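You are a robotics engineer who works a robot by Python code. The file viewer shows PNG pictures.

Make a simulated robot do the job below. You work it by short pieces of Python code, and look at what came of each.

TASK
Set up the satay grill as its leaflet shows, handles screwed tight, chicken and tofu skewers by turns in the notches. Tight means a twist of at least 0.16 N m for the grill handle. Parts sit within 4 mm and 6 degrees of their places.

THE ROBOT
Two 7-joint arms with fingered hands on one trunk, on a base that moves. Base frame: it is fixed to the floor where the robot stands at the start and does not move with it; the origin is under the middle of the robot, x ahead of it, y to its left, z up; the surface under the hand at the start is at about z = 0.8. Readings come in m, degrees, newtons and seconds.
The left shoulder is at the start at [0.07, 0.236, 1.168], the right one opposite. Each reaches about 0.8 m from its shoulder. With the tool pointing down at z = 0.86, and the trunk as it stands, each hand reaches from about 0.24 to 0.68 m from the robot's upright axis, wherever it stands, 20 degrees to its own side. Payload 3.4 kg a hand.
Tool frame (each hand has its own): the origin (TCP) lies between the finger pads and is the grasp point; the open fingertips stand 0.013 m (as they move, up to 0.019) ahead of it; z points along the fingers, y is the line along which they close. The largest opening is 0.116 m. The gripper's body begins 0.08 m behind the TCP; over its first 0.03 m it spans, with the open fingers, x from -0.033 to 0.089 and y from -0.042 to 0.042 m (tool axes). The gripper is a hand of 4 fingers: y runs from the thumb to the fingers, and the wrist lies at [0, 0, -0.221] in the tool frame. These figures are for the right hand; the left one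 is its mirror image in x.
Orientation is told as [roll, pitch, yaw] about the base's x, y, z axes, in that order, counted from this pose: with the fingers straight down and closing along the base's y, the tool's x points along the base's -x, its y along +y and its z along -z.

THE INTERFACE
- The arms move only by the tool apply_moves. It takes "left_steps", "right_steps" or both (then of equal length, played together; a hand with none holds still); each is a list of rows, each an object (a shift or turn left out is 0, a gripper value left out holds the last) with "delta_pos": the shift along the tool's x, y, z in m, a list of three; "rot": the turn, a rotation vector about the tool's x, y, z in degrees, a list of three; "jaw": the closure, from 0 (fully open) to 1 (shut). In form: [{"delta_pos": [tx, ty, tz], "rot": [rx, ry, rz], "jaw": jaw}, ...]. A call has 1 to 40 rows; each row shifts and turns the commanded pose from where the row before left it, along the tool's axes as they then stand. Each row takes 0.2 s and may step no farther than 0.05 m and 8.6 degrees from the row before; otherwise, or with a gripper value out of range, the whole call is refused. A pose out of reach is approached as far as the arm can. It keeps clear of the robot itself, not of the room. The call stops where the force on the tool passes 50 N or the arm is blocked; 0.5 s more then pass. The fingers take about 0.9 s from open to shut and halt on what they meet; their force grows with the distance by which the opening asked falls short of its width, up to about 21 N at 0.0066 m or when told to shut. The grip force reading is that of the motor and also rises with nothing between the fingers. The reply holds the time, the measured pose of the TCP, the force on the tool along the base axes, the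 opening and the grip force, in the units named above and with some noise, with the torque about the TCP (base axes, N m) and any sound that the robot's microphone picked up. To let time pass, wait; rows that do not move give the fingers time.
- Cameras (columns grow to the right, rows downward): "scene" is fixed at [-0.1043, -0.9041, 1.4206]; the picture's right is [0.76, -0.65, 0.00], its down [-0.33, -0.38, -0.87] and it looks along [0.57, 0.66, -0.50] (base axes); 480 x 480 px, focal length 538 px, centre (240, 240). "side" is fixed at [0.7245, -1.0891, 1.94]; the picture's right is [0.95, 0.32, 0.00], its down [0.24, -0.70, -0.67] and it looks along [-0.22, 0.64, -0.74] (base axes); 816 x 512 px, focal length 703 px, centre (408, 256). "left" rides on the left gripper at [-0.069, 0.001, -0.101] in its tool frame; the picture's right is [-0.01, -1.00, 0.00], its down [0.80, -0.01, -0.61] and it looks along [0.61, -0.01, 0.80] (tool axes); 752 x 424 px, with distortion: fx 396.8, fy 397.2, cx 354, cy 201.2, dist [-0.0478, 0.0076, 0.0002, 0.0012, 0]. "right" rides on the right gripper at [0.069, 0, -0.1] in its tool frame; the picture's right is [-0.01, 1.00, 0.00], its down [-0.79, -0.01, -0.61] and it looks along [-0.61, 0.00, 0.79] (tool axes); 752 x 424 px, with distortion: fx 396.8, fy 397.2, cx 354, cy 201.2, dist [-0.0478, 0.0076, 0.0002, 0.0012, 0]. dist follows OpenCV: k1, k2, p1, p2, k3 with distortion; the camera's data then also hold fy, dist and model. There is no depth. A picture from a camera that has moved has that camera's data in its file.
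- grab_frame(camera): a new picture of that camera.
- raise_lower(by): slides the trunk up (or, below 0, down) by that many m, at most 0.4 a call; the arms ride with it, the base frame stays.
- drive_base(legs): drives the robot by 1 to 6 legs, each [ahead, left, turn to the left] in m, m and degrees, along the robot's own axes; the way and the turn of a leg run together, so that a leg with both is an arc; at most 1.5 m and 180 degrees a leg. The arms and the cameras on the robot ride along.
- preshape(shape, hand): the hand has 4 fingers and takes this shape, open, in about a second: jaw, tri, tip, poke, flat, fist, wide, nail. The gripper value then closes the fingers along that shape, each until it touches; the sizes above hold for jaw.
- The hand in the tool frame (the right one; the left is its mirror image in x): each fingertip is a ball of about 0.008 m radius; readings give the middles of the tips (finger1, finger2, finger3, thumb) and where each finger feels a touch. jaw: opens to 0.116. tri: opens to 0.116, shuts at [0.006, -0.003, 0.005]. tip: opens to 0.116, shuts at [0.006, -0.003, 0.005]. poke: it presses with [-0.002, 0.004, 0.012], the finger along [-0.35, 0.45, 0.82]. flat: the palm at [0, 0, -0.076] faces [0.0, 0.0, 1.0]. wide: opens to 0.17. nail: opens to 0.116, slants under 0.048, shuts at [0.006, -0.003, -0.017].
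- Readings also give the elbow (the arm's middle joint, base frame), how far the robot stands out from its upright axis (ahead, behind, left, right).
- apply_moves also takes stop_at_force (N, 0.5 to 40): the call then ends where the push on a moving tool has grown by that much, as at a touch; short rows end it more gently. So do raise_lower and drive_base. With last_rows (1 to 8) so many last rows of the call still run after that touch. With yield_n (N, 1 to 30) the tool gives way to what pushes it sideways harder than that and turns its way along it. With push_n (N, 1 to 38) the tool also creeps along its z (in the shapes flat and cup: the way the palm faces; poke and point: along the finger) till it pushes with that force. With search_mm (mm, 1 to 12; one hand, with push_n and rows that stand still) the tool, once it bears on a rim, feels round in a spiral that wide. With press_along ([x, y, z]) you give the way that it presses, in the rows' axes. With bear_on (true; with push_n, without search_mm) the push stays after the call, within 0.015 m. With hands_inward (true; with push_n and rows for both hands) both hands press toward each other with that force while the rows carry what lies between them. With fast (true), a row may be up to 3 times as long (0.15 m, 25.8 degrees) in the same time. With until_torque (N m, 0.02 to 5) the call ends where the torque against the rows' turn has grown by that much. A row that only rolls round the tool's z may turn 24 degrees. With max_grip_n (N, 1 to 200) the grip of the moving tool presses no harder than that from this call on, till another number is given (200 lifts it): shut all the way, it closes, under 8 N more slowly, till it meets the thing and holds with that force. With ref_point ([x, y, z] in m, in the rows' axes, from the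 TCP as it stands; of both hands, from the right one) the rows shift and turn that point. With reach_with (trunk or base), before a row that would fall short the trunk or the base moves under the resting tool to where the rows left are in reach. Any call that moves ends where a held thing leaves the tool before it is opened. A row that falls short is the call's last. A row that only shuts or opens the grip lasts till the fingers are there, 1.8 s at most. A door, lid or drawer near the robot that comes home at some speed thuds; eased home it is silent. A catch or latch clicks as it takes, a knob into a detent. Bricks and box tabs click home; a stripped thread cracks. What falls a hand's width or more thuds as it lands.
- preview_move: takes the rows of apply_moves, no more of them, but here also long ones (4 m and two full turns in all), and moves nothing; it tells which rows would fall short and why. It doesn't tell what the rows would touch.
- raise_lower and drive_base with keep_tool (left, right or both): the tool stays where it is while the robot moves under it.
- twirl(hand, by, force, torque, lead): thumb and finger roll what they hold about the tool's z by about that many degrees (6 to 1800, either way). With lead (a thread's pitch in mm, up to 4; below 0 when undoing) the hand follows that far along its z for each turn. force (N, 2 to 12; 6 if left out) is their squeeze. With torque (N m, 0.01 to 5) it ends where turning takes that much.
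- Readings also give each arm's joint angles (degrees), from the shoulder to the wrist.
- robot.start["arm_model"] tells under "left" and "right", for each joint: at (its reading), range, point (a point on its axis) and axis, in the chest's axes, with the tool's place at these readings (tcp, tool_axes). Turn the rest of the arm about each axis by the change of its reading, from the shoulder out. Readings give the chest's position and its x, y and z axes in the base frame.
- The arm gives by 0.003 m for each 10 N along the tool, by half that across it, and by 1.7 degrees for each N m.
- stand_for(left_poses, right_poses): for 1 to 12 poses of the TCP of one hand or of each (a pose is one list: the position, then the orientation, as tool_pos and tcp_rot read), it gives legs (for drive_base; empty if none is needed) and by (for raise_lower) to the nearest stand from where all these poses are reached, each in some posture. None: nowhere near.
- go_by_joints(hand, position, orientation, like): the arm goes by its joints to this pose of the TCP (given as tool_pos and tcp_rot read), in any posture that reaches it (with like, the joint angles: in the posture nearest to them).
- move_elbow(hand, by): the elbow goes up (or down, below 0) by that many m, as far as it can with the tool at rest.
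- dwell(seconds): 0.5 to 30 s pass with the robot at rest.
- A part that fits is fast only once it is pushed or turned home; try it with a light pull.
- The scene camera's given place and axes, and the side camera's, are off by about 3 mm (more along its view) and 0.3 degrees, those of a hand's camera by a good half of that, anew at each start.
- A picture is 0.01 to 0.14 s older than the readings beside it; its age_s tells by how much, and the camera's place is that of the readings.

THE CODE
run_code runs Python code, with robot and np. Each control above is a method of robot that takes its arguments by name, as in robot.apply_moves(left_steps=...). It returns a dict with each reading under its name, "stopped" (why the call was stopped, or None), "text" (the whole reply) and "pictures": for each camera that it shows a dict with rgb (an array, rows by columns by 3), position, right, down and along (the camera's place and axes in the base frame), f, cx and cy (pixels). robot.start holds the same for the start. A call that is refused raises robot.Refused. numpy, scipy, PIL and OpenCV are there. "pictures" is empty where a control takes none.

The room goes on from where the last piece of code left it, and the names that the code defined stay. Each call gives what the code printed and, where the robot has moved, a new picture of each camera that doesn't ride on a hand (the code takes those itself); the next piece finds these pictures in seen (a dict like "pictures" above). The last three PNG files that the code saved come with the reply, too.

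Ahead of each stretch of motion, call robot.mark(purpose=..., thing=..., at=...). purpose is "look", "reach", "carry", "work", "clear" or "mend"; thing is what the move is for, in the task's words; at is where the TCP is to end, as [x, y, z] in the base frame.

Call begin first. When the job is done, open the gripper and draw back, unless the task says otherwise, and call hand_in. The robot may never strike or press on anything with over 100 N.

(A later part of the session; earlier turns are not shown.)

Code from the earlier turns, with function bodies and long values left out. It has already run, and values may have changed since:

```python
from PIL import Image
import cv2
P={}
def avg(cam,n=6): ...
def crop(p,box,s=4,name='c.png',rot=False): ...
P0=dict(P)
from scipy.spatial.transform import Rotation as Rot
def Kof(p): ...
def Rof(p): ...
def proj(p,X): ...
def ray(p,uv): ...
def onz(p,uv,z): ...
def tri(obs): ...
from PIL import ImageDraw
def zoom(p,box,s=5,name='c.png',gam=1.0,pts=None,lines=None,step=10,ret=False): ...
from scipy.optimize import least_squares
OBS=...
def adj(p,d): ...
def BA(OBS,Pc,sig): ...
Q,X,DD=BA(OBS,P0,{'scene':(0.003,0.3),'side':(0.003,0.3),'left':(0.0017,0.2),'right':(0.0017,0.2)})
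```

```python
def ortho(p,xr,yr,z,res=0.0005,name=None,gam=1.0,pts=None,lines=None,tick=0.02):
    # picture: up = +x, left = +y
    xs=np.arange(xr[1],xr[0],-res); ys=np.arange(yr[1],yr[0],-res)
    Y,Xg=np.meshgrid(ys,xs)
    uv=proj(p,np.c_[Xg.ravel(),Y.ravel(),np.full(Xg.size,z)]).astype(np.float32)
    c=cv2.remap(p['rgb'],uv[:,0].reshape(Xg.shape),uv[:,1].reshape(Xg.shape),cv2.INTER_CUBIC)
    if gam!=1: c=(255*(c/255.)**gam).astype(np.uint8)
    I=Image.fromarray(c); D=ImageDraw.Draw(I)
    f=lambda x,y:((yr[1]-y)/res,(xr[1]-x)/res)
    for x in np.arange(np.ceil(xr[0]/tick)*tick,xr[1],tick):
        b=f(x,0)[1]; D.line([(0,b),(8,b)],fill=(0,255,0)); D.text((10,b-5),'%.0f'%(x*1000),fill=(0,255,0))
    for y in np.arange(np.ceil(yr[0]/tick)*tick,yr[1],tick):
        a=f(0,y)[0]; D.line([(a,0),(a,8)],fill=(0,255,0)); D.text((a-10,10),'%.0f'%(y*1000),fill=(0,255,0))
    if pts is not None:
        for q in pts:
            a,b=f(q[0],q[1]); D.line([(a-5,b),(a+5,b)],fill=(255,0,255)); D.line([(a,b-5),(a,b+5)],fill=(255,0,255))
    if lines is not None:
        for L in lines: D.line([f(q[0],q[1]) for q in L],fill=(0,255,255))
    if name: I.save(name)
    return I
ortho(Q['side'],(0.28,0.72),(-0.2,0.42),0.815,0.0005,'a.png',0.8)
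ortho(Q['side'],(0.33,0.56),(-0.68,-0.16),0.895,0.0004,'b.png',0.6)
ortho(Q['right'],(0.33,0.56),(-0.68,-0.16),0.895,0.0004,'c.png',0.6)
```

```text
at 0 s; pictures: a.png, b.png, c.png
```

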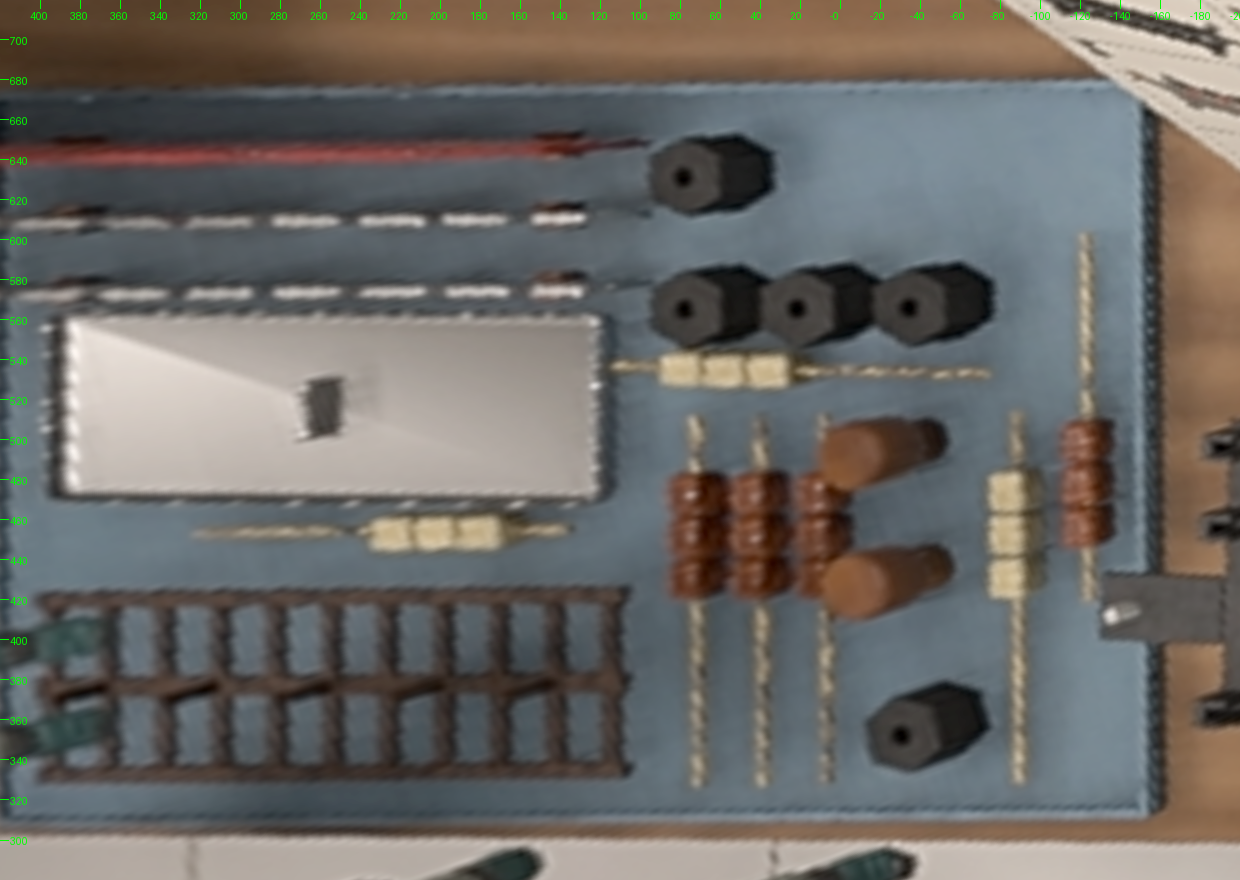

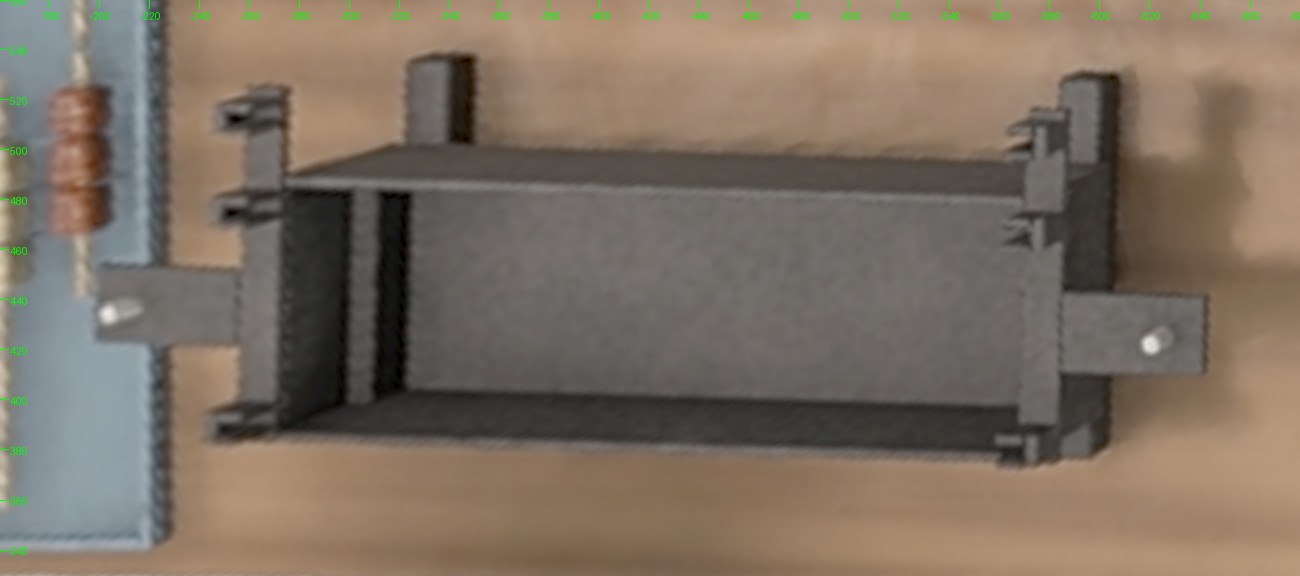

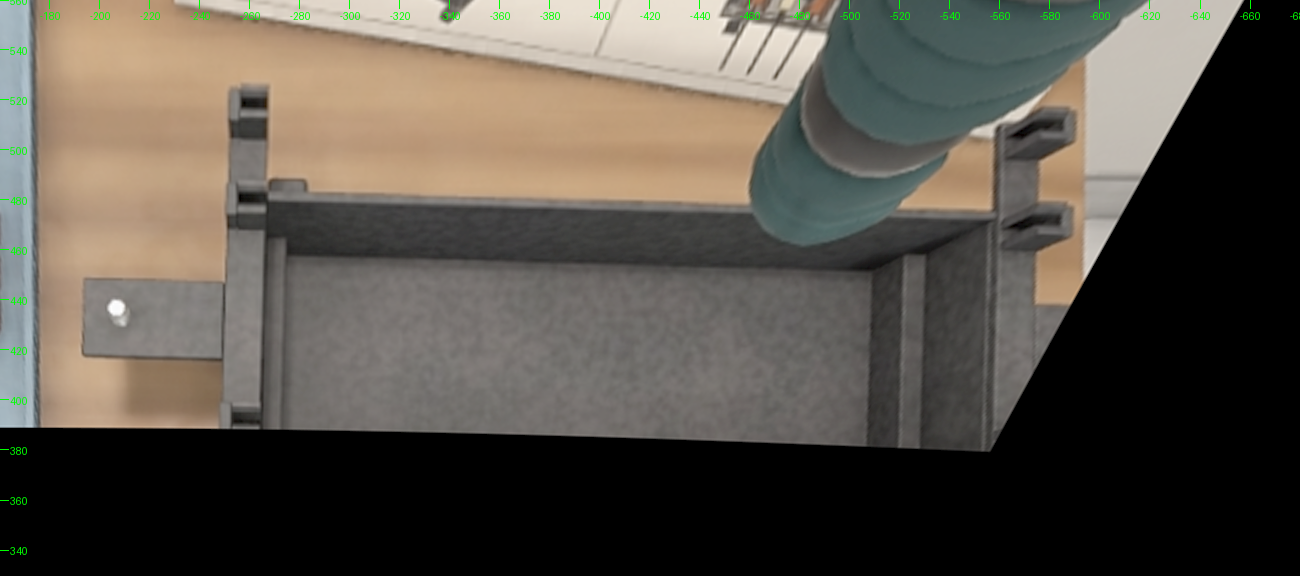

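```python
def multi(ims,name,cols=None):
    cols=cols or len(ims); w=max(i.width for i in ims); h=max(i.height for i in ims)
    rows=(len(ims)+cols-1)//cols
    I=Image.new('RGB',(w*cols,h*rows))
    for k,i in enumerate(ims): I.paste(i,((k%cols)*w,(k//cols)*h))
    I.save(name)
multi([zoom(Q['right'],(335,0,385,155),8,gam=0.55,ret=True),zoom(Q['right'],(0,0,100,155),8,gam=0.55,ret=True)],'a.png')
multi([zoom(Q['scene'],(200,235,280,325),8,gam=0.5,ret=True),zoom(Q['scene'],(335,312,420,400),8,gam=0.5,ret=True)],'b.png')
multi([zoom(Q['side'],(372,255,455,335),8,gam=0.5,ret=True),zoom(Q['side'],(302,395,398,462),7,gam=0.5,ret=True)],'c.png')
```

```text
at 0 s; pictures: a.png, b.png, c.png
```

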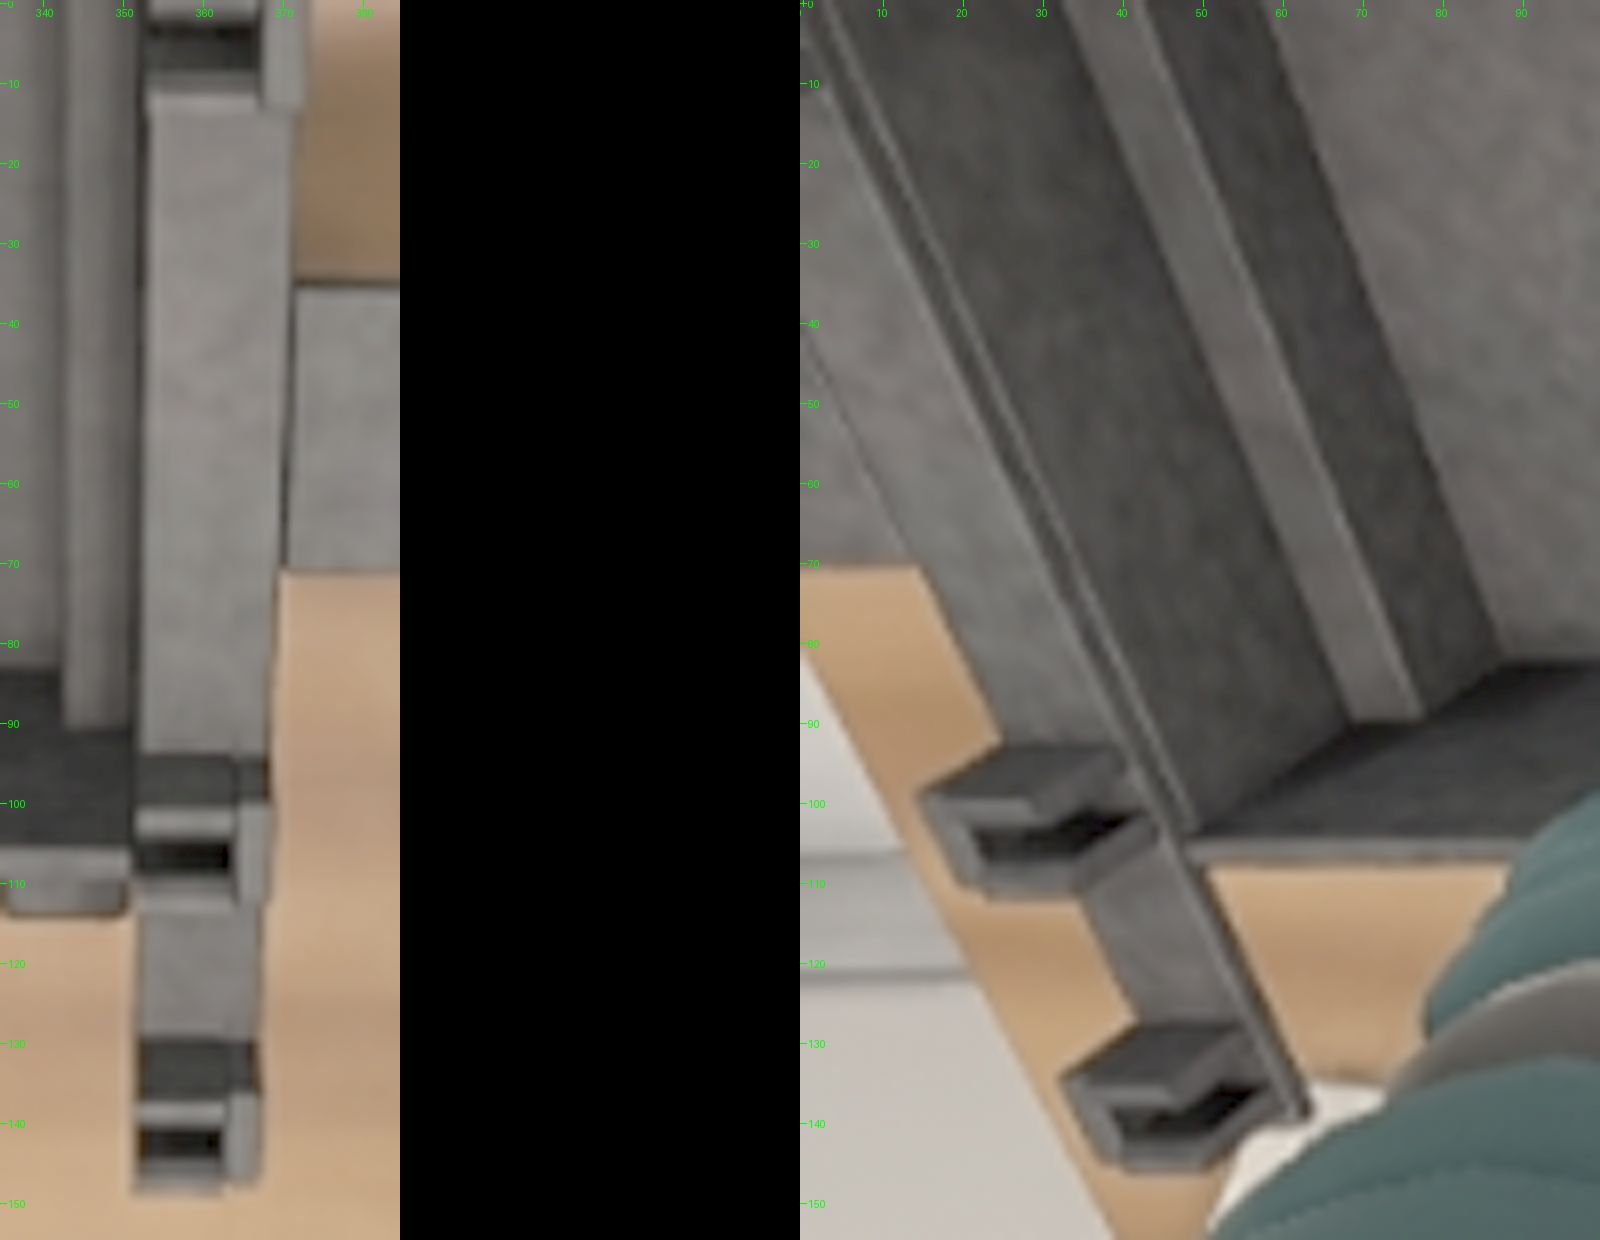

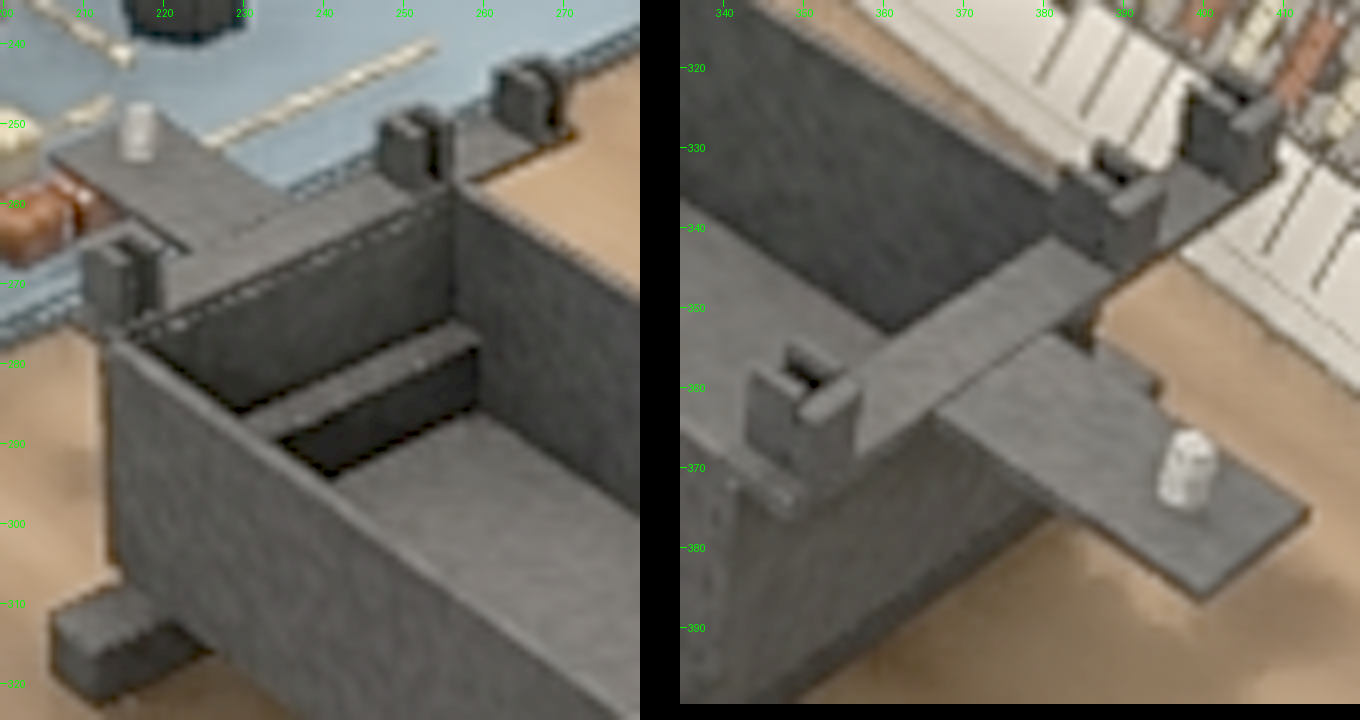

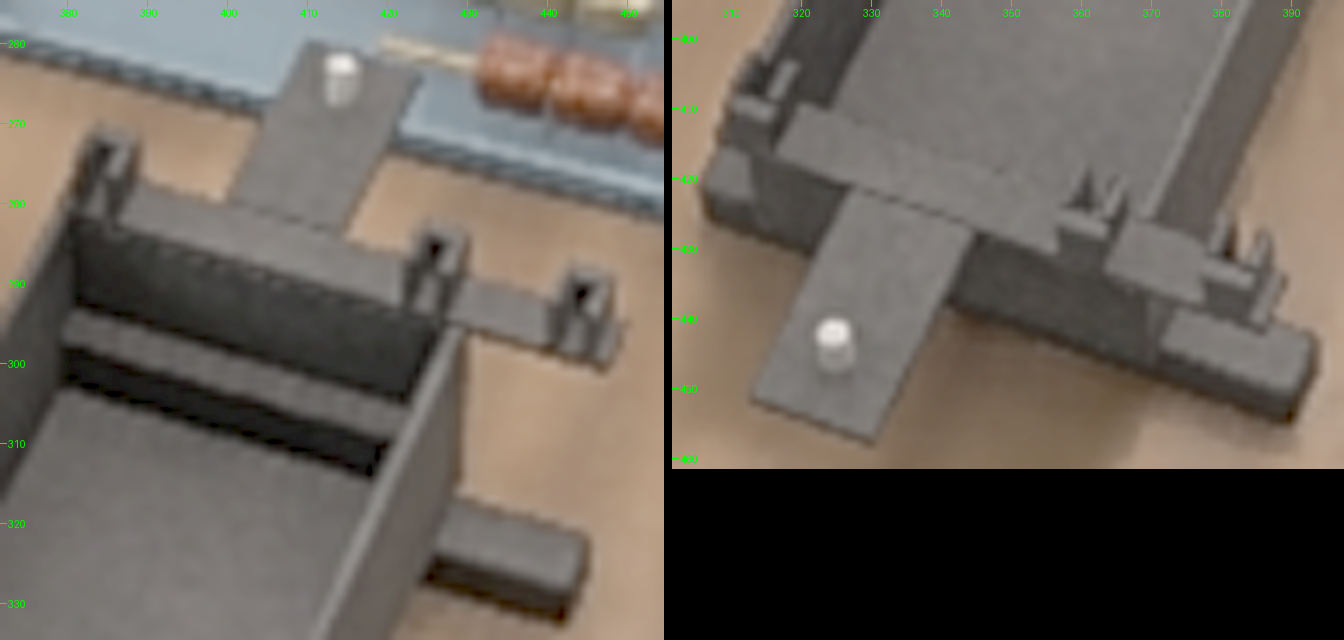

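```python
OBS.update({
'floor_fL':{'scene':(259.5,286.0),'right':(342.3,83.2)},
'ledge_fL':{'scene':(259.3,277.5),'right':(342.5,90.5)},
'slot_nL':{'scene':(213.5,264.3),'side':(386.2,272.1)},
'slot_mL':{'right':(366.2,106.2),'scene':(249.7,249.3),'side':(426.6,284.2)},
'slot_fL':{'right':(365,142),'scene':(263.8,243.2),'side':(445.2,289.0)},
'slot_nR':{'scene':(353,361.5),'side':(313.3,409.6)},
'slot_mR':{'right':(19.7,104.5),'scene':(391.8,336),'side':(360.2,426)},
'slot_fR':{'right':(37.7,139.4),'scene':(407.2,325.8),'side':(381.0,432.8)},
'earL_f':{'right':(433,72),'side':(423.8,263.8)},
'foot_fL':{'side':(445.2,321.8),'right':(350.3,113.8)},
})
OBS['h1'].pop('right');OBS['h1'].pop('left')
Q,X,DD=BA(OBS,P0,{'scene':(0.003,0.3),'side':(0.003,0.3),'left':(0.0017,0.2),'right':(0.0017,0.2)})
def setG(c,yaw):
    global Gc,Gyaw,GR
    Gc=np.array([c[0],c[1],0.]); Gyaw=yaw; GR=Rot.from_euler('z',yaw,degrees=True).as_matrix()
d=X['studL']-X['studR']
setG((X['studL']+X['studR'])/2,-np.degrees(np.arctan2(d[0],d[1])))
G=lambda a,b,z:Gc+GR@np.array([a,b,z])
Gi=lambda p:(np.asarray(p)-Gc)@GR
print(Gc,Gyaw)
for n in X:
    if n[:4] in('floo','ledg','slot','earL','earR','stud','foot'): print(n,Gi(X[n])*1000)
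for nm,c,uv,z in [('floor fR','right',(88,82.2),X['floor_fL'][2]),('ledge fR','right',(77.7,89.6),X['ledge_fL'][2]),('wall fR','right',(68.5,89.8),X['ledge_fL'][2]),('floor nL','side',(379.3,303),X['floor_fL'][2]),('ledge nL','side',(379,297.3),X['ledge_fL'][2]),('wall nL','side',(381,293.3),X['ledge_fL'][2])]:
    print(nm,Gi(onz(Q[c],uv,z))*1000)
for z in [0.888,0.89,0.892,0.894]:
    print(z,Gi(onz(Q['right'],(49.5,104.5),z))*1000,Gi(onz(Q['scene'],(212.8,277.5),z))*1000,Gi(onz(Q['right'],(63.8,139.3),z))*1000,Gi(onz(Q['side'],(447.3,300.2),z))*1000)
```

```text
scene [ 0.1382  2.4399 -0.4099] [0.2072 0.0233 0.1187]
side [ 0.5069 -1.5778  2.3706] [-0.0285 -0.1778  0.224 ]
left [-0.9146 -0.8838 -0.5955] [-0.0271  0.0362 -0.0241]
right [0.642  0.6718 0.0953] [ 0.1013  0.0179 -0.0917]
coal1 [ 0.3608 -0.0522  0.8396] [(0.0, 0.3), (-0.2, -0.2)]
coalA [0.5695 0.0541 0.839 ] [(-0.0, -0.2), (0.1, 0.1)]
coalB [ 0.5698 -0.0012  0.8395] [(-0.0, -0.1), (0.0, 0.0)]
coalC [ 0.57   -0.0565  0.8393] [(-0.1, 0.1), (0.0, 0.1), (0.1, 0.1)]
coalD [0.6341 0.0543 0.8395] [(-0.0, -0.1), (0.1, 0.1)]
studL [ 0.4357 -0.207   0.9   ] [(-0.1, -0.1), (0.0, 0.1), (0.0, 0.1)]
studR [ 0.4237 -0.6212  0.8994] [(0.1, -0.3), (0.1, 0.1)]
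h1 [ 0.4358 -0.0418  0.8517] [(-0.0, -0.4), (0.2, 0.3)]
h2 [ 0.4995 -0.0389  0.8519] [(-0.0, -0.3), (0.2, 0.2)]
c1L [0.3295 0.0662 0.82  ] [(0.1, -0.0), (-0.0, 0.0), (0.0, -0.0)]
c1S [0.5144 0.0686 0.8202] [(0.2, 0.1), (-0.3, -0.3), (-0.1, -0.1)]
c2L [0.3299 0.035  0.82  ] [(0.2, 0.2), (-0.3, -0.1), (0.0, 0.0)]
c2S [0.5132 0.0346 0.8212] [(0.0, 0.3), (-0.2, -0.2)]
c3L [0.3302 0.0029 0.8195] [(-0.2, 0.1), (-0.2, -0.2), (0.0, -0.1)]
t1L [ 0.3308 -0.0933  0.8202] [(0.0, 0.0), (-0.0, -0.0)]
t1S [ 0.5161 -0.0915  0.8199] [(0.2, 0.2), (-0.2, -0.4), (-0.1, -0.1)]
c4S [ 0.421  -0.1279  0.8196] [(-0.1, -0.2), (0.0, 0.2), (-0.0, 0.2), (-0.0, 0.1)]
c4L [ 0.605  -0.1264  0.821 ] [(0.2, -0.0), (0.1, -0.4), (-0.1, -0.4)]
t2S [0.5392 0.1094 0.8188] [(-0.0, -0.0), (0.2, 0.1), (0.1, -0.0)]
t2L [ 0.5346 -0.0772  0.8195] [(-0.1, -0.0), (-0.1, 0.2), (0.0, 0.1)]
t3L [0.455 0.315 0.82 ] [(0.0, 0.1), (-0.1, -0.1)]
t3S [0.4573 0.131  0.8192] [(-0.2, 0.1), (0.0, 0.4), (0.1, 0.3), (0.0, 0.0)]
earL_n [ 0.4202 -0.1914  0.8874] [(-0.6, -0.0), (0.1, 0.2), (0.1, 0.1)]
earR_n [ 0.4085 -0.6366  0.8862] [(-0.0, 0.0), (-0.0, -0.0)]
earR_f [ 0.4392 -0.637   0.886 ] [(-0.0, 0.1), (-0.0, -0.0)]
floor_fL [ 0.4834 -0.2764  0.8287] [(0.2, -0.1), (0.1, -0.1)]
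ledge_fL [ 0.4838 -0.2758  0.848 ] [(0.5, -0.1), (0.1, -0.2)]
slot_nL [ 0.3929 -0.2507  0.9031] [(0.0, 0.0), (-0.0, -0.1)]
slot_mL [ 0.4777 -0.2528  0.9023] [(-0.1, -0.1), (-0.1, 0.0), (0.5, -0.2)]
slot_fL [ 0.5146 -0.2536  0.9027] [(0.1, -0.2), (0.4, -0.3), (0.1, 0.0)]
slot_nR [ 0.3831 -0.575   0.9025] [(-0.0, -0.0), (-0.0, 0.0)]
slot_mR [ 0.4681 -0.5783  0.9034] [(0.0, 0.1), (-0.2, 0.0), (-0.2, 0.1)]
slot_fR [ 0.505  -0.5789  0.9035] [(-0.1, 0.1), (-0.6, -0.1), (0.0, 0.4)]
earL_f [ 0.4518 -0.1915  0.8868] [(-0.1, -0.1), (0.3, -0.2)]
foot_fL [ 0.5227 -0.2686  0.8212] [(0.1, -0.0), (-0.0, -0.0)]
[ 0.4297 -0.4141  0.    ] -1.656774561034656
studL [  0.     207.1785 900.0334]
studR [   0.     -207.1785  899.3772]
earL_n [-15.9218 222.4019 887.3757]
earR_n [ -14.7717 -222.9588  886.2185]
earR_f [  15.942  -222.4631  886.0141]
floor_fL [ 49.631  139.1995 828.7041]
ledge_fL [ 50.0928 139.8683 847.957 ]
slot_nL [-41.5347 162.3479 903.1188]
slot_mL [ 43.2655 162.6371 902.3385]
slot_fL [ 80.1579 162.9241 902.68  ]
slot_nR [ -41.9995 -162.1486  902.5292]
slot_mR [  43.0571 -162.9552  903.448 ]
slot_fR [  80.0102 -162.4944  903.4869]
earL_f [ 15.6603 223.2029 886.7544]
foot_fL [ 88.7687 148.1415 821.2031]
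floor fR [  49.9866 -139.8646  828.7041]
ledge fR [  50.7212 -140.8755  847.957 ]
wall fR [  50.9119 -151.0802  847.957 ]
floor nL [-49.195  140.0811 828.7041]
ledge nL [-48.9605 139.3214 847.957 ]
wall nL [-49.1181 150.276  847.957 ]
0.888 [  49.8098 -146.3694  888.    ] [-54.7028 147.5572 888.    ] [  88.2169 -148.0893  888.    ] [ 89.3931 149.7469 888.    ]
0.89 [  48.9257 -144.7158  890.    ] [-56.4499 145.1133 890.    ] [  87.1174 -146.4261  890.    ] [ 89.8205 148.1963 890.    ]
0.892 [  48.0416 -143.0623  892.    ] [-58.1969 142.6694 892.    ] [  86.0179 -144.7629  892.    ] [ 90.2479 146.6457 892.    ]
0.894 [  47.1574 -141.4087  894.    ] [-59.9439 140.2255 894.    ] [  84.9183 -143.0997  894.    ] [ 90.6753 145.095  894.    ]
at 0 s; pictures: none, as the robot has not moved
```

```python
multi([zoom(Q['side'],(190,230,380,430),4,gam=0.6,ret=True),zoom(Q['scene'],(0,280,200,480),4,gam=0.6,ret=True)],'a.png')
multi([zoom(Q['scene'],(85,140,215,230),9,gam=0.8,ret=True)],'b.png')
multi([zoom(Q['side'],(465,110,590,225),9,gam=0.8,ret=True)],'c.png')
```

```text
at 0 s; pictures: a.png, b.png, c.png
```

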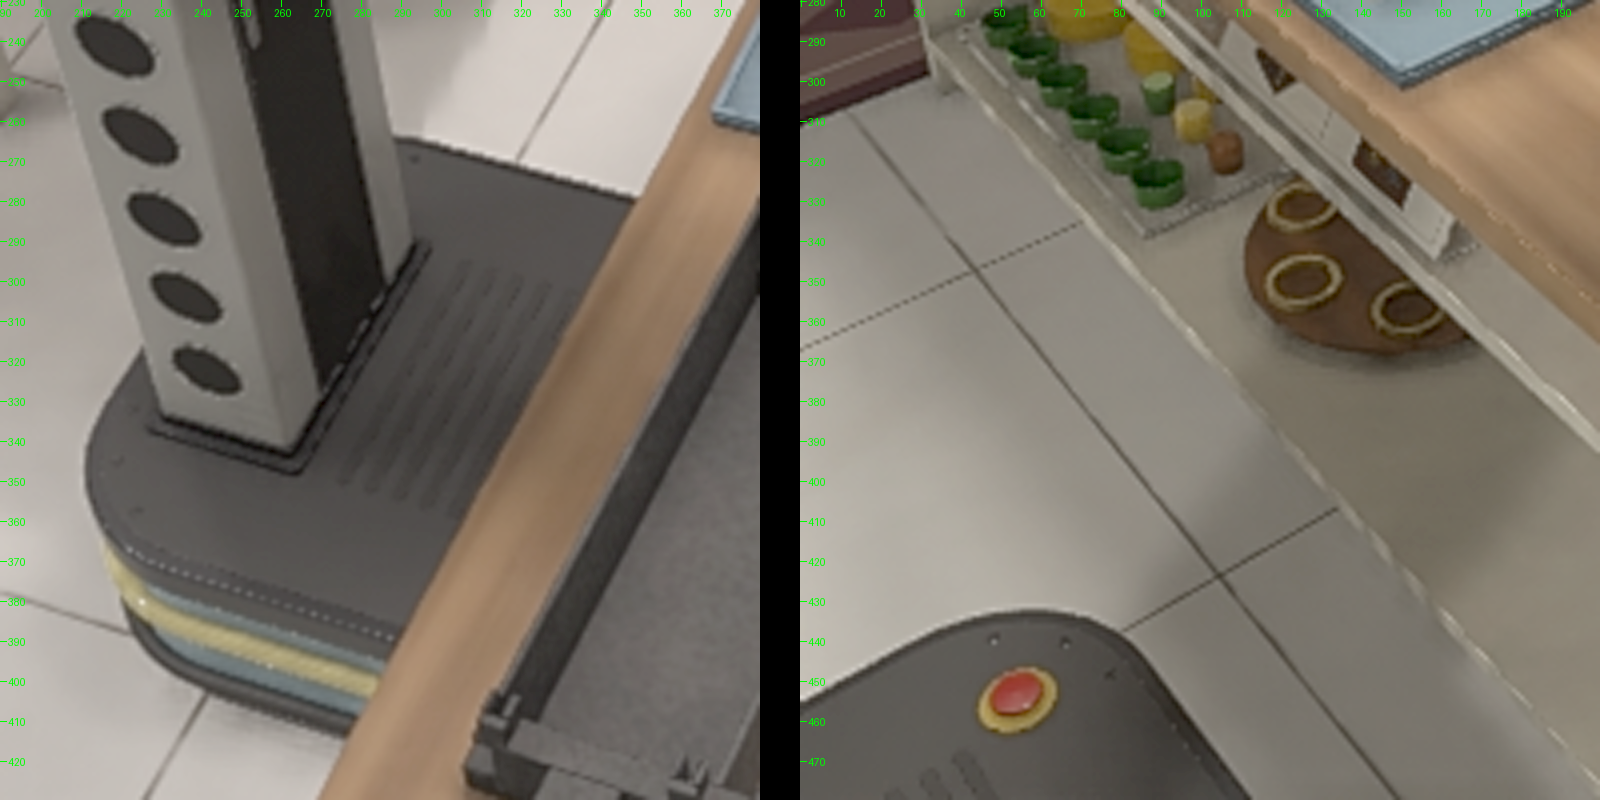

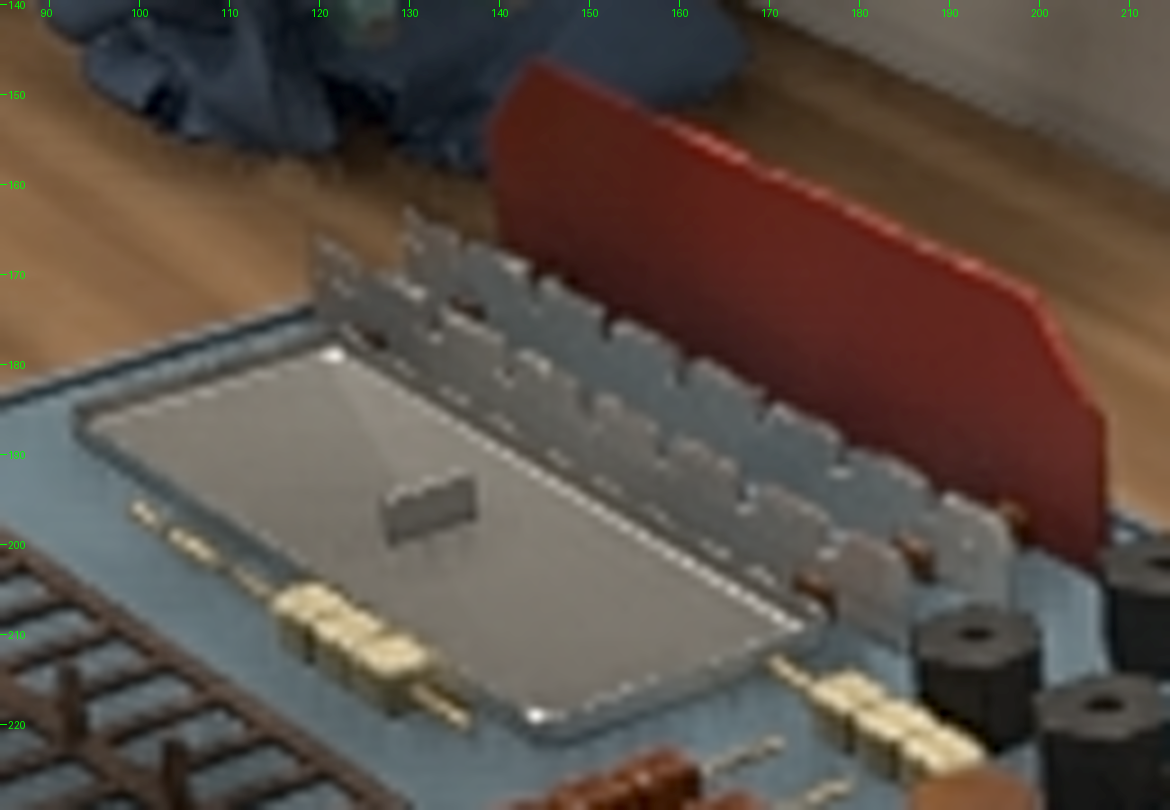

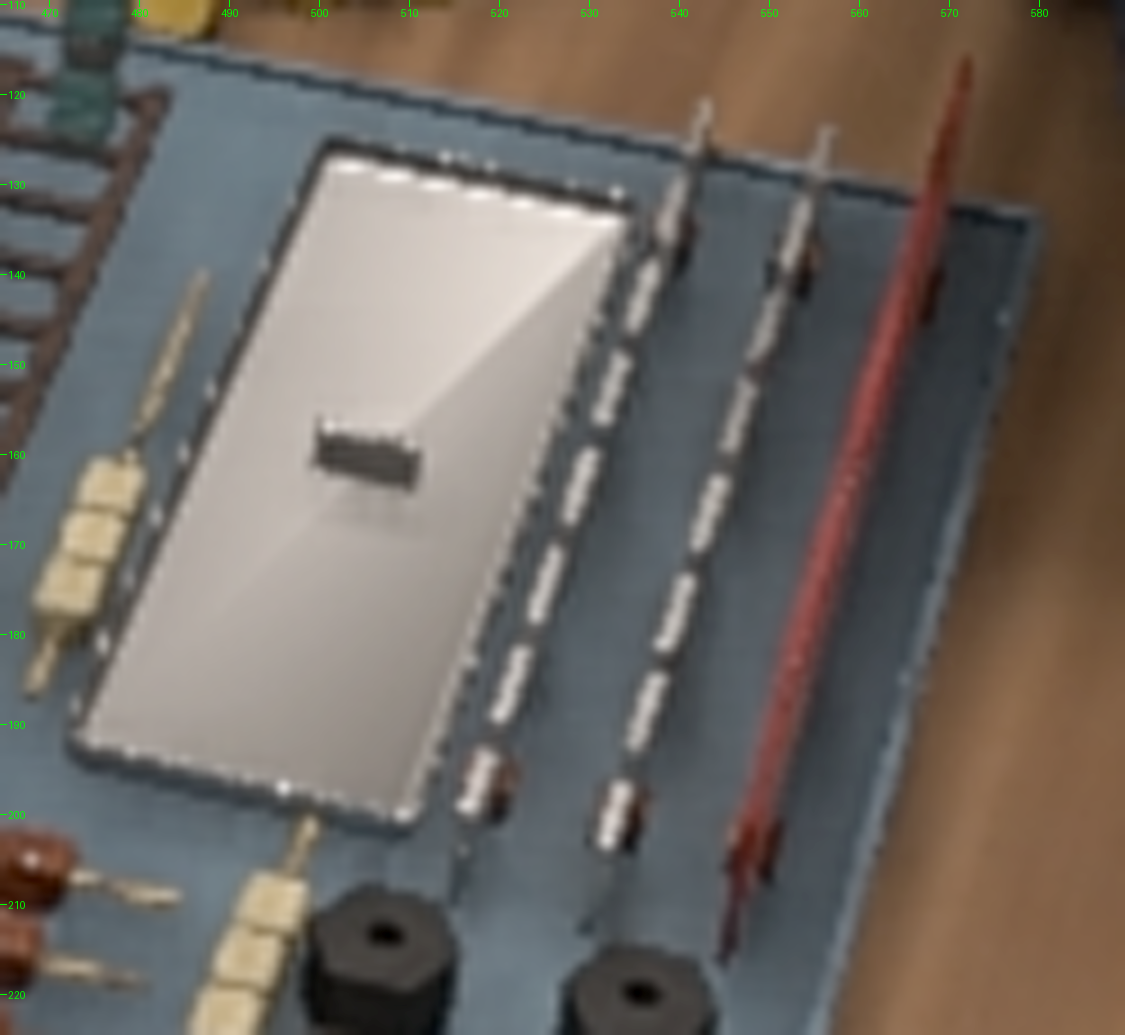

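```python
def T2(sd,sc,**k):
    o=[(Q['side'],sd),(Q['scene'],sc)]+[(Q[c],uv) for c,uv in k.items()]
    x,r=tri(o); return x*1000,r
print('tab n top',T2((500,156.8),(126.8,194.6)))
print('tab f top',T2((511.2,159.2),(137,192)))
print('tab n bot',T2((499,161),(127.5,200)))
print('tab f bot',T2((510.3,163.8),(137.5,197)))
print('pan nR',T2((472,192.3),(145,220)))
print('pan fR',T2((510.5,200.8),(176,208)))
print('pan nL',T2((500.5,124.8),(92.5,184.5)))
print('rail1 topL',T2((542.9,120.3),(119,165)))
print('rail2 topL',T2((556.6,123.4),(129.5,162.3)))
print('rail1 topR',T2((516.3,200.2),(185.3,202.5)))
print('rail2 topR',T2((531.9,203.8),(196.7,198)))
print('rail1 botR',T2((514.7,210),(185.3,211.7)))
print('scr topR',T2((551.5,186),(199.7,171.5)))
print('scr topL',T2((571.9,115.7),(144,145.7)))
print('scr botR',T2((545,216.8),(207,205)))
print('scr shR',T2((547,200),(207.4,185.5)))
for i,(sd,sc,l) in enumerate([((439.0,171.8),(103.8,221.8),(365.5,108)),((445.3,157.5),(92.1,213.7),(298.5,109)),((451.5,143.5),(81.3,205.8),(231,109.5)),((457.5,130.2),(71.3,198.6),(163.5,110.5))]):
    print('pin',T2(sd,sc,left=l))
for z in (0.814,0.816):
  for uv in [(48,45.5),(411.5,40.5),(403.5,146.5)]:
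    print(z,onz(Q['left'],uv,z)*1000)
# base footprint
for z in (0.25,0.28,0.3):
    print(z,onz(Q['scene'],[(112,480),(88,448),(58,432),(30,440),(0,455)],z)[:,:2].ravel(),onz(Q['side'],[(349,279),(290,264),(211,345),(230,372),(288,390)],z)[:,:2].ravel())
print(onz(Q['side'],[(247,478),(368,250),(365,512)],0.806))
for z in (0.3,0.35,0.4): print(z,onz(Q['scene'],[(33,292),(200,478)],z))
ortho(Q['left'],(0.30,0.47),(-0.15,0.42),0.816,0.0004,'a.png',0.8)
```

```text
tab n top (array([503.0762, 253.172 , 829.8846]), [array([-0.1, -0.4]), array([0.3, 0.3])])
tab f top (array([531.7488, 251.3857, 830.1686]), [array([-0., -0.]), array([0., 0.])])
tab n bot (array([502.2907, 252.4531, 815.6931]), [array([-0. , -0.1]), array([0. , 0.1])])
tab f bot (array([531.2624, 250.6254, 816.1014]), [array([-0., -0.]), array([0., 0.])])
pan nR (array([470.8137, 115.6074, 821.126 ]), [array([-0. , -0.3]), array([0.2, 0.3])])
pan fR (array([562.8834, 117.1743, 822.0013]), [array([-0.1, -0.7]), array([0.4, 0.5])])
pan nL (array([472.2519, 384.602 , 824.185 ]), [array([-0. , -0.2]), array([0.1, 0.1])])
rail1 topL (array([574.2922, 414.0516, 844.2642]), [array([-0.1, -0.6]), array([0.4, 0.4])])
rail2 topL (array([609.6419, 415.7368, 842.5026]), [array([-0.1, -0.7]), array([0.4, 0.5])])
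rail1 topR (array([578.5659, 100.3582, 840.383 ]), [array([0. , 0.3]), array([-0.2, -0.2])])
rail2 topR (array([614.5721, 100.7382, 840.8425]), [array([0. , 0.1]), array([-0. , -0.1])])
rail1 botR (array([578.0544,  99.4038, 813.3907]), [array([-0. , -0.7]), array([0.4, 0.5])])
scr topR (array([646.757 , 122.0681, 892.9675]), [array([-0.2, -2.1]), array([1.2, 1.4])])
scr topL (array([645.2345, 387.5629, 893.111 ]), [array([-0. , -0.2]), array([0.1, 0.1])])
scr botR (array([648.8225, 103.7701, 808.6513]), [array([-0. , -0.2]), array([0.1, 0.1])])
scr shR (array([646.2546,  95.9606, 867.1289]), [array([-0. , -0.1]), array([0. , 0.1])])
pin (array([379.6566, 146.0886, 834.8242]), [array([ 0. , -0.8]), array([0.3, 0.6]), array([ 0.4, -0.2])])
pin (array([378.4917, 200.9877, 835.3805]), [array([-0. , -0.7]), array([0.4, 0.6]), array([ 0.2, -0.1])])
pin (array([377.9673, 256.3294, 836.2931]), [array([ 0.1, -0.6]), array([0.3, 0.5]), array([0.3, 0.2])])
pin (array([377.5124, 312.0712, 836.5521]), [array([ 0.2, -0.5]), array([0. , 0.3]), array([ 0.9, -0.1])])
0.814 [424.4699 405.1714 814.    ]
0.814 [427.775  110.8519 814.    ]
0.814 [332.1525 109.1892 814.    ]
0.816 [425.0305 403.6415 816.    ]
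0.816 [428.3152 111.1387 816.    ]
0.816 [333.283  109.4862 816.    ]
0.25 [ 0.2155 -0.0436  0.2151  0.0821  0.1781  0.183   0.1104  0.2067  0.033   0.2112] [ 0.0834  0.2113 -0.1198  0.2077 -0.2004 -0.1546 -0.1032 -0.2187  0.077  -0.2182]
0.28 [ 0.2073 -0.0656  0.2069  0.0569  0.1709  0.1552  0.1049  0.1783  0.0294  0.1827] [ 0.0948  0.1882 -0.1049  0.1847 -0.184  -0.1712 -0.0885 -0.2342  0.0885 -0.2337]
0.3 [ 0.2018 -0.0803  0.2014  0.0401  0.166   0.1366  0.1012  0.1594  0.0271  0.1636] [ 0.1023  0.1729 -0.0949  0.1693 -0.1731 -0.1823 -0.0787 -0.2445  0.0962 -0.244 ]
[[ 0.299  -0.6836  0.806 ]
 [ 0.3019 -0.1251  0.806 ]
 [ 0.5094 -0.6727  0.806 ]]
0.3 [[ 0.3674  0.789   0.3   ]
 [ 0.3619 -0.2119  0.3   ]]
0.35 [[ 0.3464  0.7136  0.35  ]
 [ 0.3411 -0.2427  0.35  ]]
0.4 [[ 0.3253  0.6381  0.4   ]
 [ 0.3203 -0.2735  0.4   ]]
at 0 s; pictures: a.png
```

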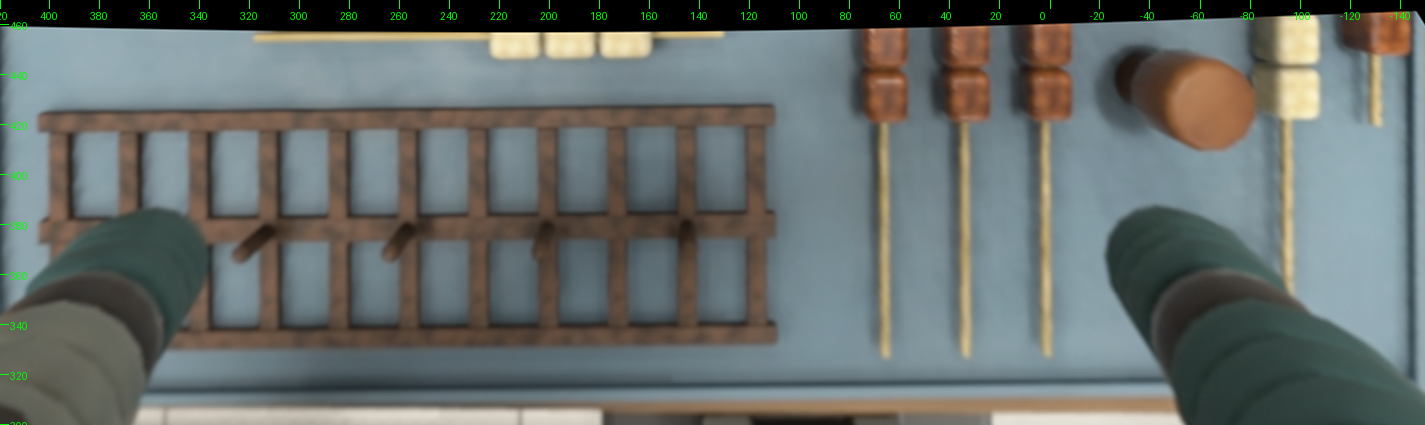

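```python
r=robot.grab_frame(camera='right'); print(r.keys()); print(r['text'])
A=[robot.grab_frame(camera='right')['pictures']['right'] for i in range(5)]
print(np.array([a['position'] for a in A]),np.array([a['along'] for a in A]))
R0=np.diag([-1.,1,-1])
def RR(yaw=0,pitch=0,roll=0): return Rot.from_euler('xyz',[roll,pitch,yaw],degrees=True).as_matrix()@R0
def rpy(R): return Rot.from_matrix(R@R0.T).as_euler('xyz',degrees=True)
AM=robot.start['arm_model']
def fk(h,q):
    m=AM[h]; R=np.eye(3); t=np.zeros(3); pts=[]
    for i in range(7):
        a=np.array(m['axis'][i]); a=a/np.linalg.norm(a); p=np.array(m['point'][i])
        pts.append(R@p+t)
        Ri=Rot.from_rotvec(a*np.radians(q[i]-m['at'][i])).as_matrix()
        t=R@(p-Ri@p)+t; R=R@Ri
    return R@np.array(m['tcp'])+t, R@np.array(m['tool_axes']).T, pts
for h in('left','right'):
    p,R,pts=fk(h,AM[h]['at']); print(p,rpy(R))
    p,R,pts=fk(h,[0]*7); print(p,R,pts)
```

```text
dict_keys(['stopped', 'text', 'taken', 'pictures'])
taken
[[ 0.3256 -0.2633  1.2445]
 [ 0.3256 -0.2633  1.2445]
 [ 0.3256 -0.2633  1.2445]
 [ 0.3256 -0.2633  1.2445]
 [ 0.3256 -0.2633  1.2445]] [[ 0.6069 -0.0066 -0.7948]
 [ 0.6069 -0.0066 -0.7948]
 [ 0.6069 -0.0066 -0.7948]
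 [ 0.6069 -0.0066 -0.7948]
 [ 0.6069 -0.0066 -0.7948]]
[ 0.4422  0.1587 -0.1287] [-0.0172 -0.2235  0.    ]
[ 0.0694  0.2363 -0.7983] [[ 0.      1.      0.0025]
 [ 1.     -0.     -0.0002]
 [-0.0002  0.0025 -1.    ]] [array([0.0672, 0.1695, 0.0002]), array([0.0672, 0.2364, 0.0002]), array([ 0.0674,  0.2364, -0.0819]), array([ 0.0966,  0.2363, -0.2733]), array([ 0.0682,  0.2363, -0.3704]), array([ 0.0687,  0.2363, -0.5769]), array([ 0.0689,  0.2363, -0.6319])]
[ 0.389  -0.2633 -0.0223] [ 0.0117 -0.2865 -0.0917]
[ 0.069 -0.236 -0.798] [[ 0.      1.      0.0024]
 [ 1.     -0.     -0.0003]
 [-0.0003  0.0023 -1.    ]] [array([ 0.0672, -0.1689,  0.0003]), array([ 0.0672, -0.2358,  0.0003]), array([ 0.0674, -0.2359, -0.0817]), array([ 0.0965, -0.2359, -0.2731]), array([ 0.0681, -0.236 , -0.3703]), array([ 0.0686, -0.236 , -0.5766]), array([ 0.0687, -0.236 , -0.6316])]
at 0 s; pictures: none, as the robot has not moved
```

```python
def fkJ(h,q):
    m=AM[h]; R=np.eye(3); t=np.zeros(3); pts=[]; ax=[]
    for i in range(7):
        a=np.array(m['axis'][i]); a=a/np.linalg.norm(a); p=np.array(m['point'][i])
        pts.append(R@p+t); ax.append(R@a)
        Ri=cv2.Rodrigues(a*np.radians(q[i]-m['at'][i]))[0]
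        t=R@(p-Ri@p)+t; R=R@Ri
    P_=R@np.array(m['tcp'])+t
    J=np.array([np.r_[np.cross(a,P_-p),a] for a,p in zip(ax,pts)]).T
    return P_,R@np.array(m['tool_axes']).T,J,pts
def ik(h,p,R,base,q0,zc=1.1674,it=80):
    Rb=Rot.from_euler('z',base[2],degrees=True).as_matrix()
    pc=Rb.T@(np.array(p)-np.array([base[0],base[1],zc]))-np.array([0.003,0,0]); Rc=Rb.T@R
    rg=np.array(AM[h]['range']); q=np.array(q0,float); mid=rg.mean(1); hw=(rg[:,1]-rg[:,0])/2
    for k in range(it):
        P_,R_,J,pts=fkJ(h,q)
        e=np.r_[pc-P_,Rot.from_matrix(Rc@R_.T).as_rotvec()]
        W=np.diag([1,1,1,.3,.3,.3]); Jw=W@J
        Jp=Jw.T@np.linalg.inv(Jw@Jw.T+1e-4*np.eye(6))
        g=-((q-mid)/hw)**5*0.15*(k<it-15)
        dq=np.degrees(Jp@(W@e)+(np.eye(7)-Jp@Jw)@g); dq*=min(1,15/np.abs(dq).max())
        q=np.clip(q+dq,rg[:,0],rg[:,1])
    P_,R_,J,pts=fkJ(h,q)
    err=np.linalg.norm(pc-P_)+0.1*np.linalg.norm(Rot.from_matrix(Rc@R_.T).as_rotvec())
    el=Rb@(pts[3]+[0.003,0,0])+[base[0],base[1],zc]
    return q,err,el
tg=[('pan',(0.517,0.252,0.83),0),('grate',(0.378,0.256,0.835),0),('gc',(0.43,-0.414,0.845),0),('gc hi',(0.43,-0.414,0.96),0),('coalD',(0.634,0.054,0.83),0),('coal1',(0.361,-0.052,0.83),0),('pinfar',(0.427,-0.525,0.875),90),('rail1',(0.577,0.257,0.835),90),('rail2',(0.612,0.257,0.835),90),('scr',(0.647,0.257,0.875),90),('slot',(0.51,-0.416,0.96),90),('skfar',(0.426,-0.545,0.915),0),('c4',(0.48,-0.127,0.825),180)]
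for h,base in [('left',(0.03,-0.27,-25)),('left',(0.03,-0.24,-35)),('right',(0.03,0.11,25)),('right',(0.03,0.10,35))]:
    print(h,base)
    for n,p,y in tg:
        q,e,el=ik(h,p,RR(y),base,[60,50,-50,70,-60,80,0] if h=='left' else [30,80,40,70,-40,70,60])
        print('  %-7s'%n,np.round(q),'%.4f'%e,np.round(el,2))
```

```text
left (0.03, -0.27, -25)
  pan     [  32.  109.  -78.   79.  -60.   53. -104.] 0.0000 [0.28 0.17 1.22]
  grate   [  38.  130.  -99.  103.  -57.   38. -111.] 0.0000 [0.2  0.16 1.29]
  gc      [  83.   24. -100.   99.  -99.   79.   12.] 0.0000 [ 0.46 -0.12  1.13]
  gc hi   [101.  25. -99. 103. -81.  83.  12.] 0.0000 [ 0.46 -0.11  1.21]
  coalD   [ 48.  83. -64.  81. -92.  74. -68.] 0.0000 [0.35 0.14 1.14]
  coal1   [  24.  115.  -68.  144. -116.   50.  -15.] 0.0625 [0.28 0.16 1.26]
  pinfar  [ 86.   1. -98.  71. -91.  81.  96.] 0.0000 [ 0.43 -0.22  1.15]
  rail1   [ 26.  97. -61.  61. -65.  63. -15.] 0.0000 [0.32 0.16 1.18]
  rail2   [ 36.  86. -58.  47. -77.  72. -17.] 0.0000 [0.34 0.14 1.14]
  scr     [ 62.  76. -66.  29. -90.  83. -23.] 0.0000 [0.38 0.11 1.14]
  slot    [ 99.  24. -99.  87. -82.  85.  87.] 0.0000 [ 0.46 -0.12  1.2 ]
  skfar   [ 91.  -4. -98.  66. -86.  83.   4.] 0.0000 [ 0.42 -0.24  1.17]
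  c4      [  37.   82.  -59.  126. -108.   76.  159.] 0.0000 [0.35 0.14 1.13]
left (0.03, -0.24, -35)
  pan     [  39.  120.  -96.   85.  -51.   45. -108.] 0.0000 [0.31 0.16 1.25]
  grate   [  38.  138. -112.  106.  -46.   31. -121.] 0.0000 [0.24 0.15 1.31]
  gc      [  82.   33.  -98.  104. -100.   79.   18.] 0.0000 [ 0.49 -0.12  1.13]
  gc hi   [100.  34. -99. 108. -83.  85.  17.] 0.0000 [ 0.49 -0.12  1.21]
  coalD   [ 30. 101. -61.  90. -79.  60. -66.] 0.0000 [0.38 0.14 1.2 ]
  coal1   [  28.  127.  -81.  144. -123.   43.   -8.] 0.1273 [0.31 0.14 1.29]
  pinfar  [ 86.  10. -98.  77. -91.  81. 102.] 0.0000 [ 0.46 -0.23  1.15]
  rail1   [ 24. 111. -83.  70. -42.  51. -22.] 0.0000 [0.35 0.15 1.23]
  rail2   [ 23. 104. -75.  59. -46.  57. -21.] 0.0000 [0.37 0.14 1.21]
  scr     [ 25.  99. -63.  48. -57.  69. -20.] 0.0000 [0.38 0.14 1.19]
  slot    [ 98.  35. -98.  94. -83.  86.  93.] 0.0000 [ 0.5  -0.11  1.2 ]
  skfar   [ 92.   6. -98.  71. -86.  83.  10.] 0.0000 [ 0.45 -0.24  1.17]
  c4      [  33.   96.  -62.  132. -106.   66.  166.] 0.0000 [0.39 0.13 1.18]
right (0.03, 0.11, 25)
  pan     [-66. 147.  50.  89. -72.  55. 172.] 0.1695 [ 0.45 -0.1   1.25]
  grate   [  29.    7.  -49.  106. -151.  115.  172.] 0.0170 [ 0.33 -0.02  0.94]
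  gc      [ -50.   39.   68.   97. -120.   99.   74.] 0.0000 [ 0.15 -0.31  1.03]
  gc hi   [ -56.   46.   85.  100. -111.  113.   78.] 0.0000 [ 0.16 -0.33  1.07]
  coalD   [  62.   50.  -71.   82. -107.   85.  144.] 0.0000 [ 0.44 -0.17  1.09]
  coal1   [ -44.   51.   15.  144. -133.   98.  152.] 0.0499 [ 0.2  -0.31  1.03]
  pinfar  [ -66.  147.   53.    2.  -61.  115. -172.] 0.8359 [ 0.45 -0.1   1.25]
  rail1   [ 78.  19. -92.  64. -97.  80.  72.] 0.0000 [ 0.46 -0.02  1.11]
  rail2   [ 78.  14. -91.  51. -97.  80.  63.] 0.0000 [0.45 0.   1.11]
  scr     [ 82.   8. -90.  36. -94.  84.  53.] 0.0000 [0.44 0.03 1.13]
  slot    [ -47.   61.   75.   84. -113.  110.  -11.] 0.0000 [ 0.23 -0.33  1.09]
  skfar   [ -50.   57.   83.   61. -123.  103.   50.] 0.0000 [ 0.21 -0.34  1.08]
  c4      [ -42.   63.   28.  126. -116.   89.  -45.] 0.0000 [ 0.25 -0.32  1.07]
right (0.03, 0.1, 35)
  pan     [  49.   32.  -56.   93. -124.   99.  172.] 0.0009 [ 0.45 -0.04  1.02]
  grate   [  21.   11.  -40.  114. -154.  115.  172.] 0.0362 [ 0.34 -0.01  0.92]
  gc      [ -53.   27.   80.   96. -122.  101.   68.] 0.0000 [ 0.16 -0.28  1.03]
  gc hi   [ -61.   34.   95.  100. -112.  114.   72.] 0.0000 [ 0.17 -0.3   1.07]
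  coalD   [  45.   65.  -53.   93. -108.   86.  147.] 0.0000 [ 0.45 -0.19  1.08]
  coal1   [ -58.   24.   28.  144. -143.  102.  138.] 0.0987 [ 0.14 -0.27  1.02]
  pinfar  [ 170.  147.  131.    2.  -38.  115. -157.] 0.6761 [ 0.28 -0.17  0.93]
  rail1   [  76.   35.  -89.   78. -100.   81.   79.] 0.0000 [ 0.49 -0.03  1.11]
  rail2   [ 76.  33. -88.  68. -99.  81.  71.] 0.0000 [ 0.49 -0.02  1.11]
  scr     [ 82.  30. -89.  59. -94.  84.  64.] 0.0000 [ 0.49 -0.    1.13]
  slot    [ -55.   48.   89.   85. -116.  113.  -16.] 0.0000 [ 0.24 -0.31  1.08]
  skfar   [ -58.   47.   98.   58. -126.  103.   44.] 0.0000 [ 0.23 -0.31  1.08]
  c4      [ -51.   41.   44.  131. -123.   96.  -53.] 0.0000 [ 0.22 -0.29  1.03]
at 0 s; pictures: none, as the robot has not moved
```

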